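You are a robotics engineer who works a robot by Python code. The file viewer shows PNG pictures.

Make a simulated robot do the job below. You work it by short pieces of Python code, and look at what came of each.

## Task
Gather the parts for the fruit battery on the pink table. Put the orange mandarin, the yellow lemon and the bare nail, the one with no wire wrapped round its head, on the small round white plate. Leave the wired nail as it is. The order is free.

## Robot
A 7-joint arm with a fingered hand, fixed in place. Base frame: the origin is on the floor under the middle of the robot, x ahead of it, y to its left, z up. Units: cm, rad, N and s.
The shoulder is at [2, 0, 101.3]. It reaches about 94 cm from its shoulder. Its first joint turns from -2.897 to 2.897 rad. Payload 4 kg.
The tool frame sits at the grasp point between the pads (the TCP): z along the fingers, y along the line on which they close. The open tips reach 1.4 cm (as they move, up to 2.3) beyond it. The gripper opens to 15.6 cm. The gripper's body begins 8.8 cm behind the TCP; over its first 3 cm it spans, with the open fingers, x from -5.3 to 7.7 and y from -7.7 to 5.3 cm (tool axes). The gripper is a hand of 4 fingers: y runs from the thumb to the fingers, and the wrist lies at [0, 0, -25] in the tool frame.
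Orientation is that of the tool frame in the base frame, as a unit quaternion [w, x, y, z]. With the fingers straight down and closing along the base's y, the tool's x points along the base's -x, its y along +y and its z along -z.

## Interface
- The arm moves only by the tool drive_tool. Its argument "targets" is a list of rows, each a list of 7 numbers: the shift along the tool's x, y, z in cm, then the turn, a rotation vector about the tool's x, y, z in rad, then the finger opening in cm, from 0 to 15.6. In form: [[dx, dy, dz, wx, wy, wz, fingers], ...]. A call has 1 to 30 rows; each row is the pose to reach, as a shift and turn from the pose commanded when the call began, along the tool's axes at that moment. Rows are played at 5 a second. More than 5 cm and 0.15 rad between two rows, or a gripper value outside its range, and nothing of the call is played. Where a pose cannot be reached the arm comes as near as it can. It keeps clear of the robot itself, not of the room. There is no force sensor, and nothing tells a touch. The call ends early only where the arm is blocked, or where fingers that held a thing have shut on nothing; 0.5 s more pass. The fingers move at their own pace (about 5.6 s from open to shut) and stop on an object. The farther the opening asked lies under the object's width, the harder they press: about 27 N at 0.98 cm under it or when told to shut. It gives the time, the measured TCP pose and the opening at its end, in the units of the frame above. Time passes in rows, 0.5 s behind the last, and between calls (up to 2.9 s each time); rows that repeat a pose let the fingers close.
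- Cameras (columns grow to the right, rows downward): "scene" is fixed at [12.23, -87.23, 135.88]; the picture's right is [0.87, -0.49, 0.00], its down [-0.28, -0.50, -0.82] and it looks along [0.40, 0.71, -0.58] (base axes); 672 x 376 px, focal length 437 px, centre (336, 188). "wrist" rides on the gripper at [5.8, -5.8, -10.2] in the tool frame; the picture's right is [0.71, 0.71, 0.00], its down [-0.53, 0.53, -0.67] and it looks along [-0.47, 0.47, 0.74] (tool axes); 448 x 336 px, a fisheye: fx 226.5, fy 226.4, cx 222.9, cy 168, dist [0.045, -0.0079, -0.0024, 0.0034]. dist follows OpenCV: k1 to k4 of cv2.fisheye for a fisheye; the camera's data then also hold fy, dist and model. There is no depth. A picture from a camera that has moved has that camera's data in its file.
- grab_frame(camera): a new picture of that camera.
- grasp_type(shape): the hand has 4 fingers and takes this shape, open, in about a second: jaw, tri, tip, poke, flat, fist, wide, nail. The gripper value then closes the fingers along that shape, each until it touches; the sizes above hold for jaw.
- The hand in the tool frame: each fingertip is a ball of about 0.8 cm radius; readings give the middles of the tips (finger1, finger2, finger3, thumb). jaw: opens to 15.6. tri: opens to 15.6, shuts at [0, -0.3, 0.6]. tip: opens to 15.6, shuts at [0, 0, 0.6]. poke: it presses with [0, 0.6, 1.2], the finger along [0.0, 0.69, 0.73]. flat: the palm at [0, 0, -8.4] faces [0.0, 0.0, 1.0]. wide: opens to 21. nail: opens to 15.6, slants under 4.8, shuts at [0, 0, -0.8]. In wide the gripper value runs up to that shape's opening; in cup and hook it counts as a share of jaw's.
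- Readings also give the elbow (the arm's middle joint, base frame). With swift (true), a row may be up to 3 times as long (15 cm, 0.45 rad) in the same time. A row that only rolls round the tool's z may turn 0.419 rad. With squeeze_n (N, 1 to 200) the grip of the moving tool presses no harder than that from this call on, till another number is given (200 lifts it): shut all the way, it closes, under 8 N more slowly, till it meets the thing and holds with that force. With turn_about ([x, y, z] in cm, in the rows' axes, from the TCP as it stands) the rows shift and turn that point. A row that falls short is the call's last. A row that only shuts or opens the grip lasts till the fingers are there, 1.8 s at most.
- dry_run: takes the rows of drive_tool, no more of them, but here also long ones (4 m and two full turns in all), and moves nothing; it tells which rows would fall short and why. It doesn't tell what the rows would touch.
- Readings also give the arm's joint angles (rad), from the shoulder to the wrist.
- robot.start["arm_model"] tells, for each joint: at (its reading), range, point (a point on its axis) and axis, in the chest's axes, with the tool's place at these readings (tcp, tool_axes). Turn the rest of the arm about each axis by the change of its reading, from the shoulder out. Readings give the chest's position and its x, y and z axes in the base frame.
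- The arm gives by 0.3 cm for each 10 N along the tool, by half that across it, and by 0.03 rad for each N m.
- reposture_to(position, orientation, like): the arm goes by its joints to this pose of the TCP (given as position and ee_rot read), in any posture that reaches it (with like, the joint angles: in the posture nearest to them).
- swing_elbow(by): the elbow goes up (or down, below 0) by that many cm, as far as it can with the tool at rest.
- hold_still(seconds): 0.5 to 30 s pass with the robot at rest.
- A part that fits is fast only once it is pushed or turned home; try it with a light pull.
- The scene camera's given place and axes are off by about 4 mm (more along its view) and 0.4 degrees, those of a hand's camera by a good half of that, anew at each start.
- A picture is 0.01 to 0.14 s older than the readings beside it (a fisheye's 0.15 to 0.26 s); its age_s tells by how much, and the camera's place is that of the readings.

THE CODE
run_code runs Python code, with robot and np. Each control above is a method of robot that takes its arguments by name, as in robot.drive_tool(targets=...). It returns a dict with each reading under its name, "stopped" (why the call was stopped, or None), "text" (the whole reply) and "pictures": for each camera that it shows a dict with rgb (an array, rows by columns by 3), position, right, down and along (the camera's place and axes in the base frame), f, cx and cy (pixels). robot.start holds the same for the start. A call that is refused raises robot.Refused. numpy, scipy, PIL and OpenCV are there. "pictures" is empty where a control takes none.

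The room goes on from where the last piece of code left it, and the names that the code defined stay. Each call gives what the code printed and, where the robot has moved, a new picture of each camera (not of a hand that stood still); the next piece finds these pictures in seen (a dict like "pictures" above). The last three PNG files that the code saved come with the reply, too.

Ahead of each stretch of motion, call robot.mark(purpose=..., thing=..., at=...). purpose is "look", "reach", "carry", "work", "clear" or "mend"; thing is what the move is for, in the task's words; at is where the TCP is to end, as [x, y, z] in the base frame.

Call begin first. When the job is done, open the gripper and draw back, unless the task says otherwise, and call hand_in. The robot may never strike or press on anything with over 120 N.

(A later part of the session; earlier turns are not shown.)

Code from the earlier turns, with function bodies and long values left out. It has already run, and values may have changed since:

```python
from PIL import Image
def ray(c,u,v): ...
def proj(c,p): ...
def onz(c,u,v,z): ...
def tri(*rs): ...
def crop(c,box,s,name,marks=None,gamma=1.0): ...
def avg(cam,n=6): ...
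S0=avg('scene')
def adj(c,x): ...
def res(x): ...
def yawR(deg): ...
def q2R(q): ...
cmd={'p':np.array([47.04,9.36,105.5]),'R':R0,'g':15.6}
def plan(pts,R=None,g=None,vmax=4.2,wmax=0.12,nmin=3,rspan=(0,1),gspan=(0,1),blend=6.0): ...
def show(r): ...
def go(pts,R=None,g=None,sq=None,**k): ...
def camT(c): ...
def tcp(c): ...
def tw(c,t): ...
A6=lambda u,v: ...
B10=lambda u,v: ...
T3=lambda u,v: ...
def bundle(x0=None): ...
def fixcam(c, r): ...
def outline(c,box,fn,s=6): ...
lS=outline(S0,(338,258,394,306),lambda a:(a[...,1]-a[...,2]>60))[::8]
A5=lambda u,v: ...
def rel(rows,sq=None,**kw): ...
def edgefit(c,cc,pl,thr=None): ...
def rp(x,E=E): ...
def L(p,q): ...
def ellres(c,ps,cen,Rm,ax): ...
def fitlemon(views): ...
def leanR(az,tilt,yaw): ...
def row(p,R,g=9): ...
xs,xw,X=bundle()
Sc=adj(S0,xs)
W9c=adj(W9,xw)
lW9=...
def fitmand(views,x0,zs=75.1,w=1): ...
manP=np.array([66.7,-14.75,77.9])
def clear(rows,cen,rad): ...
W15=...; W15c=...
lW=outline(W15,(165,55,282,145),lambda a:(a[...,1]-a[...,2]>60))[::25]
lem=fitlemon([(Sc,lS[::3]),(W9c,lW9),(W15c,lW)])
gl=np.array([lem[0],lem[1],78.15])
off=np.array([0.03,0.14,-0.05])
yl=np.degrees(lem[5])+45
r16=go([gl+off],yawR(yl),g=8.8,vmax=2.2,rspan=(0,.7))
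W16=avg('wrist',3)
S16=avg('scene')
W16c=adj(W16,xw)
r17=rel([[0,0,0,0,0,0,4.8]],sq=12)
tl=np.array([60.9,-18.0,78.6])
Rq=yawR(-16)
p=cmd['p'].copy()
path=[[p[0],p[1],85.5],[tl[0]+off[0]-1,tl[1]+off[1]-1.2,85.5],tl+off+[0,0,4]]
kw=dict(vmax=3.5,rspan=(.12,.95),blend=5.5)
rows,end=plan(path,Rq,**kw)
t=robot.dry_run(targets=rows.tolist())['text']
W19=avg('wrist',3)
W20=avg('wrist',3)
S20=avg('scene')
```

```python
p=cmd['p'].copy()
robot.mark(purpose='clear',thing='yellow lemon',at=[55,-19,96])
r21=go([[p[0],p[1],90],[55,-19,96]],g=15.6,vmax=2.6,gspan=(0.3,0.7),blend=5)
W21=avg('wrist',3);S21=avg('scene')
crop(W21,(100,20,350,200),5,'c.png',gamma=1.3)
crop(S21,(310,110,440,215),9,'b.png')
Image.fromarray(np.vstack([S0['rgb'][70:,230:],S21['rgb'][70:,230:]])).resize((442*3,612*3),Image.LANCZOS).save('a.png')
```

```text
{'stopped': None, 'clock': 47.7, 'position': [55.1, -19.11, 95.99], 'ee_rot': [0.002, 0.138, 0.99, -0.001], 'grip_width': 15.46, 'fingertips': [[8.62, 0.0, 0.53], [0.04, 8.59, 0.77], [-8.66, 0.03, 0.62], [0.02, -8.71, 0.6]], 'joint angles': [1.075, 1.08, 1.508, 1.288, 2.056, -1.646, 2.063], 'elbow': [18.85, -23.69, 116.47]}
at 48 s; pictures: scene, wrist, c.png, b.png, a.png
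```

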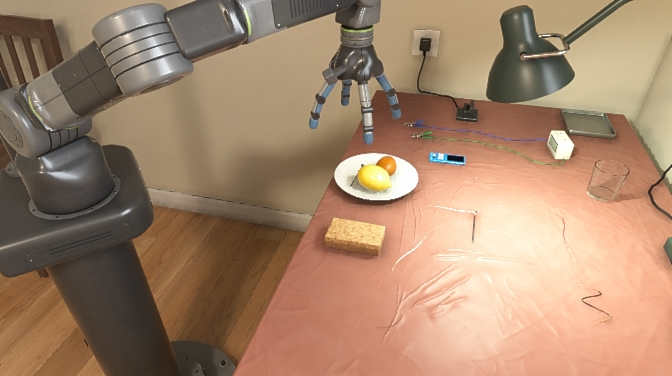

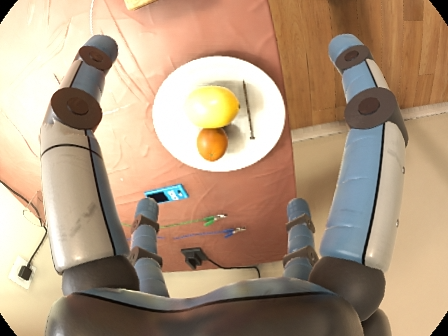

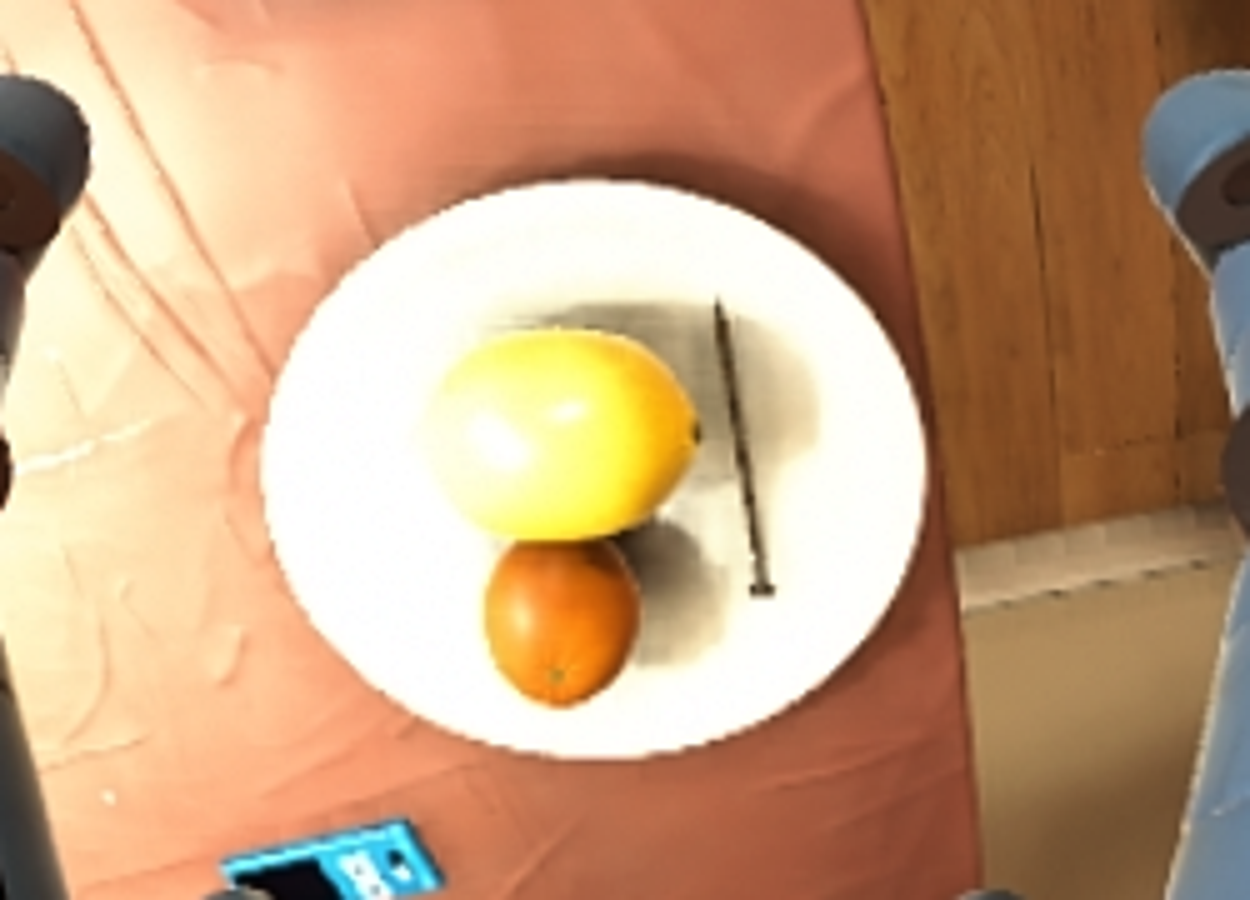

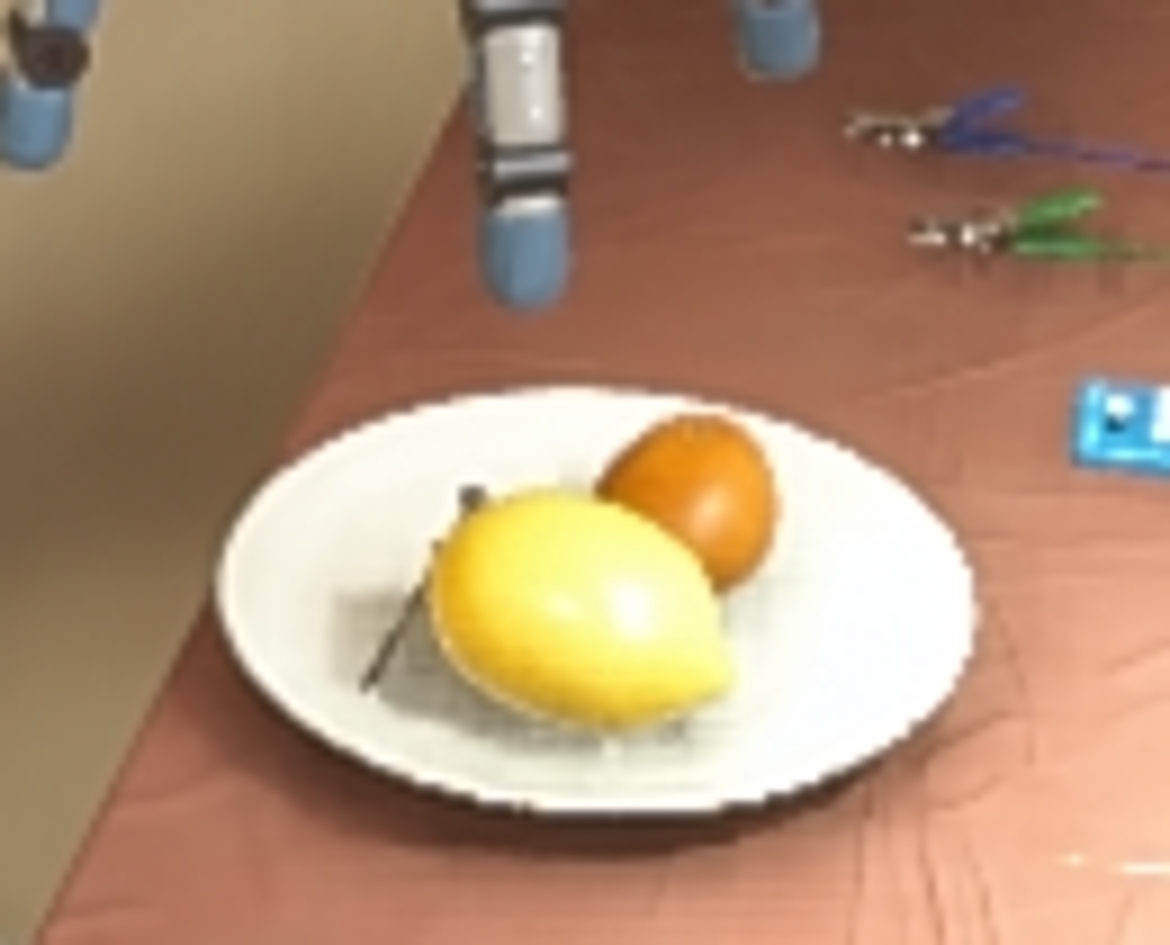

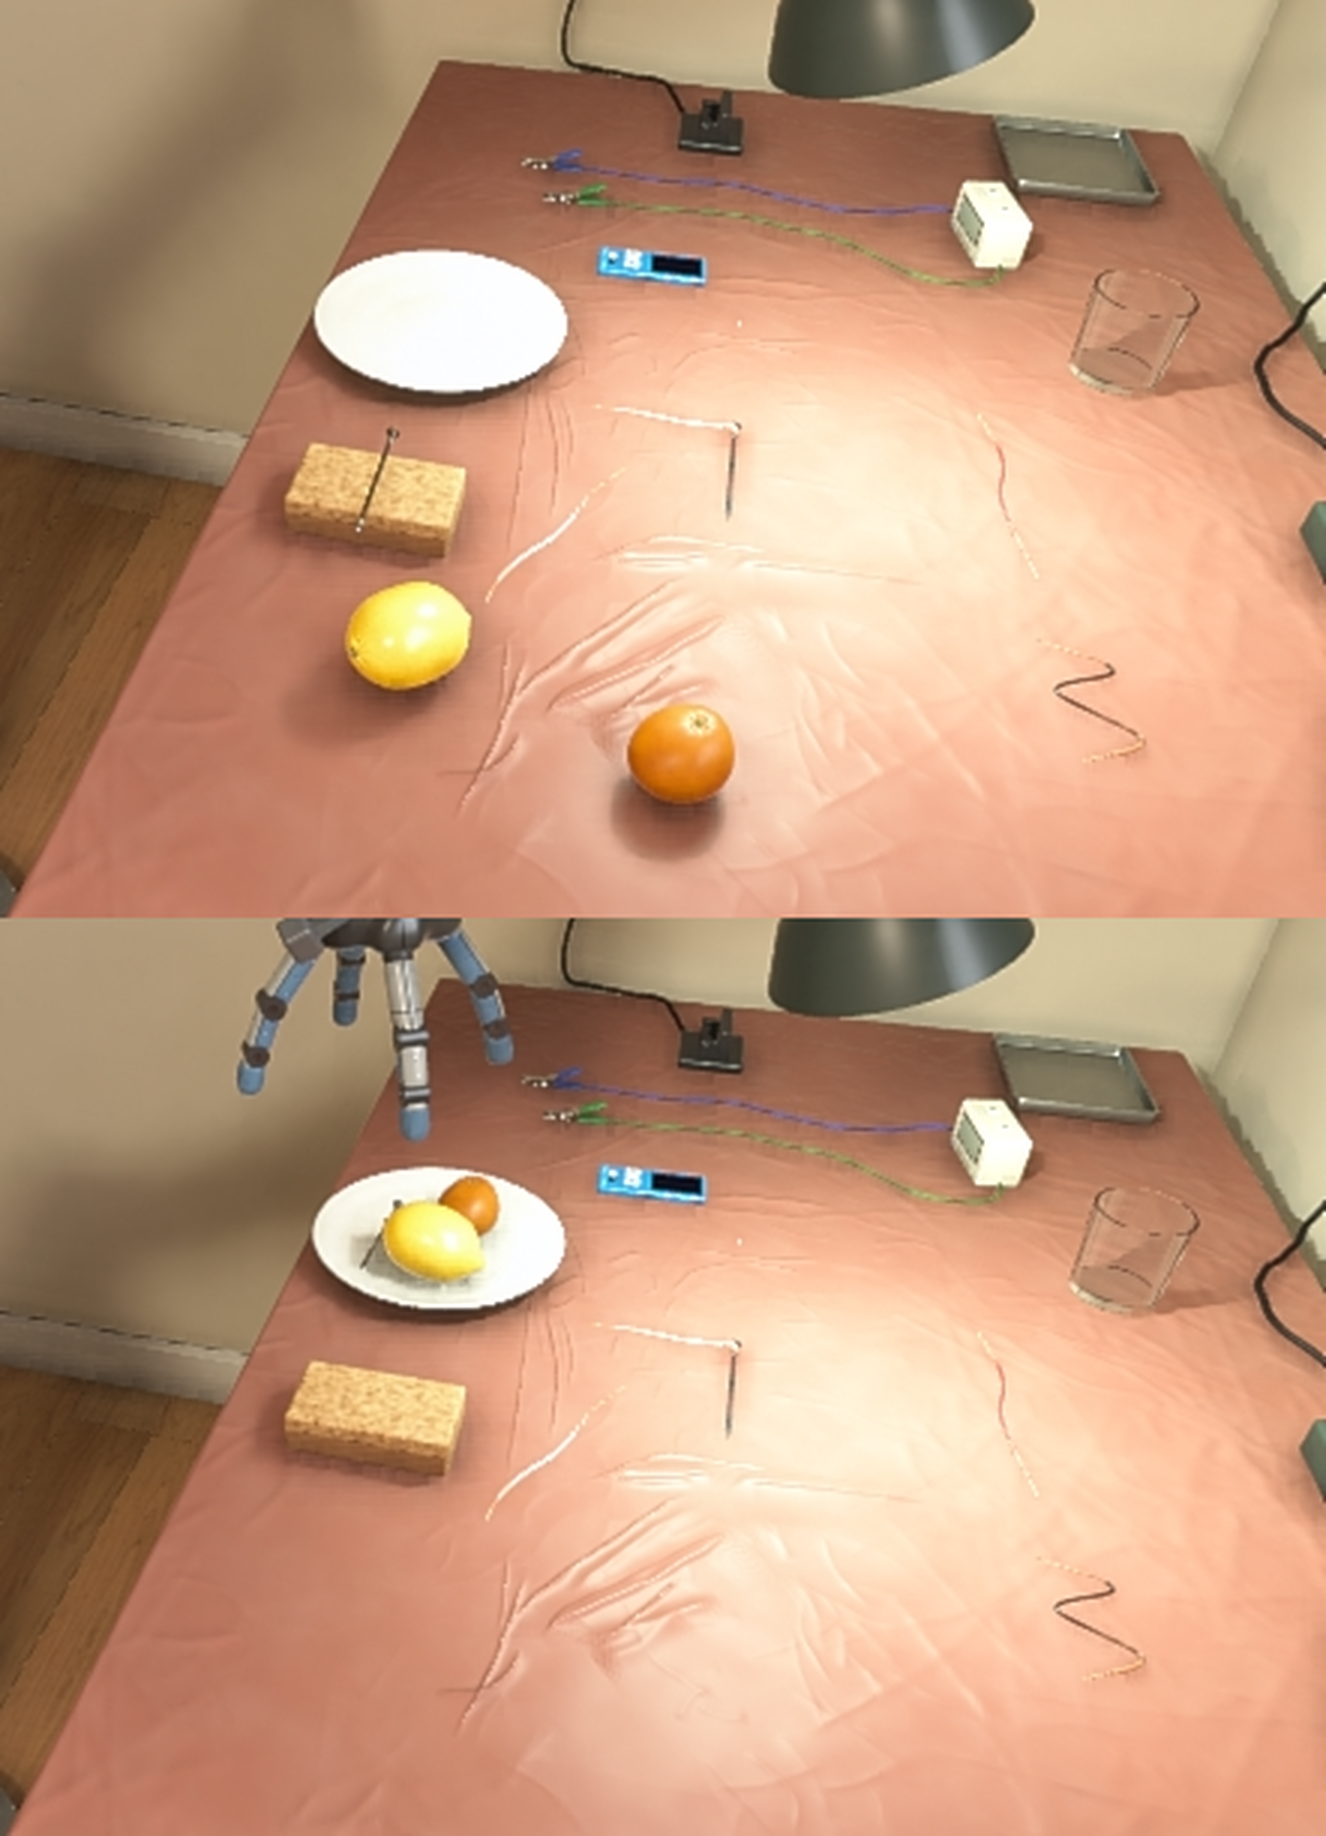

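Request:
hand_in()

```text
Handed in.
```

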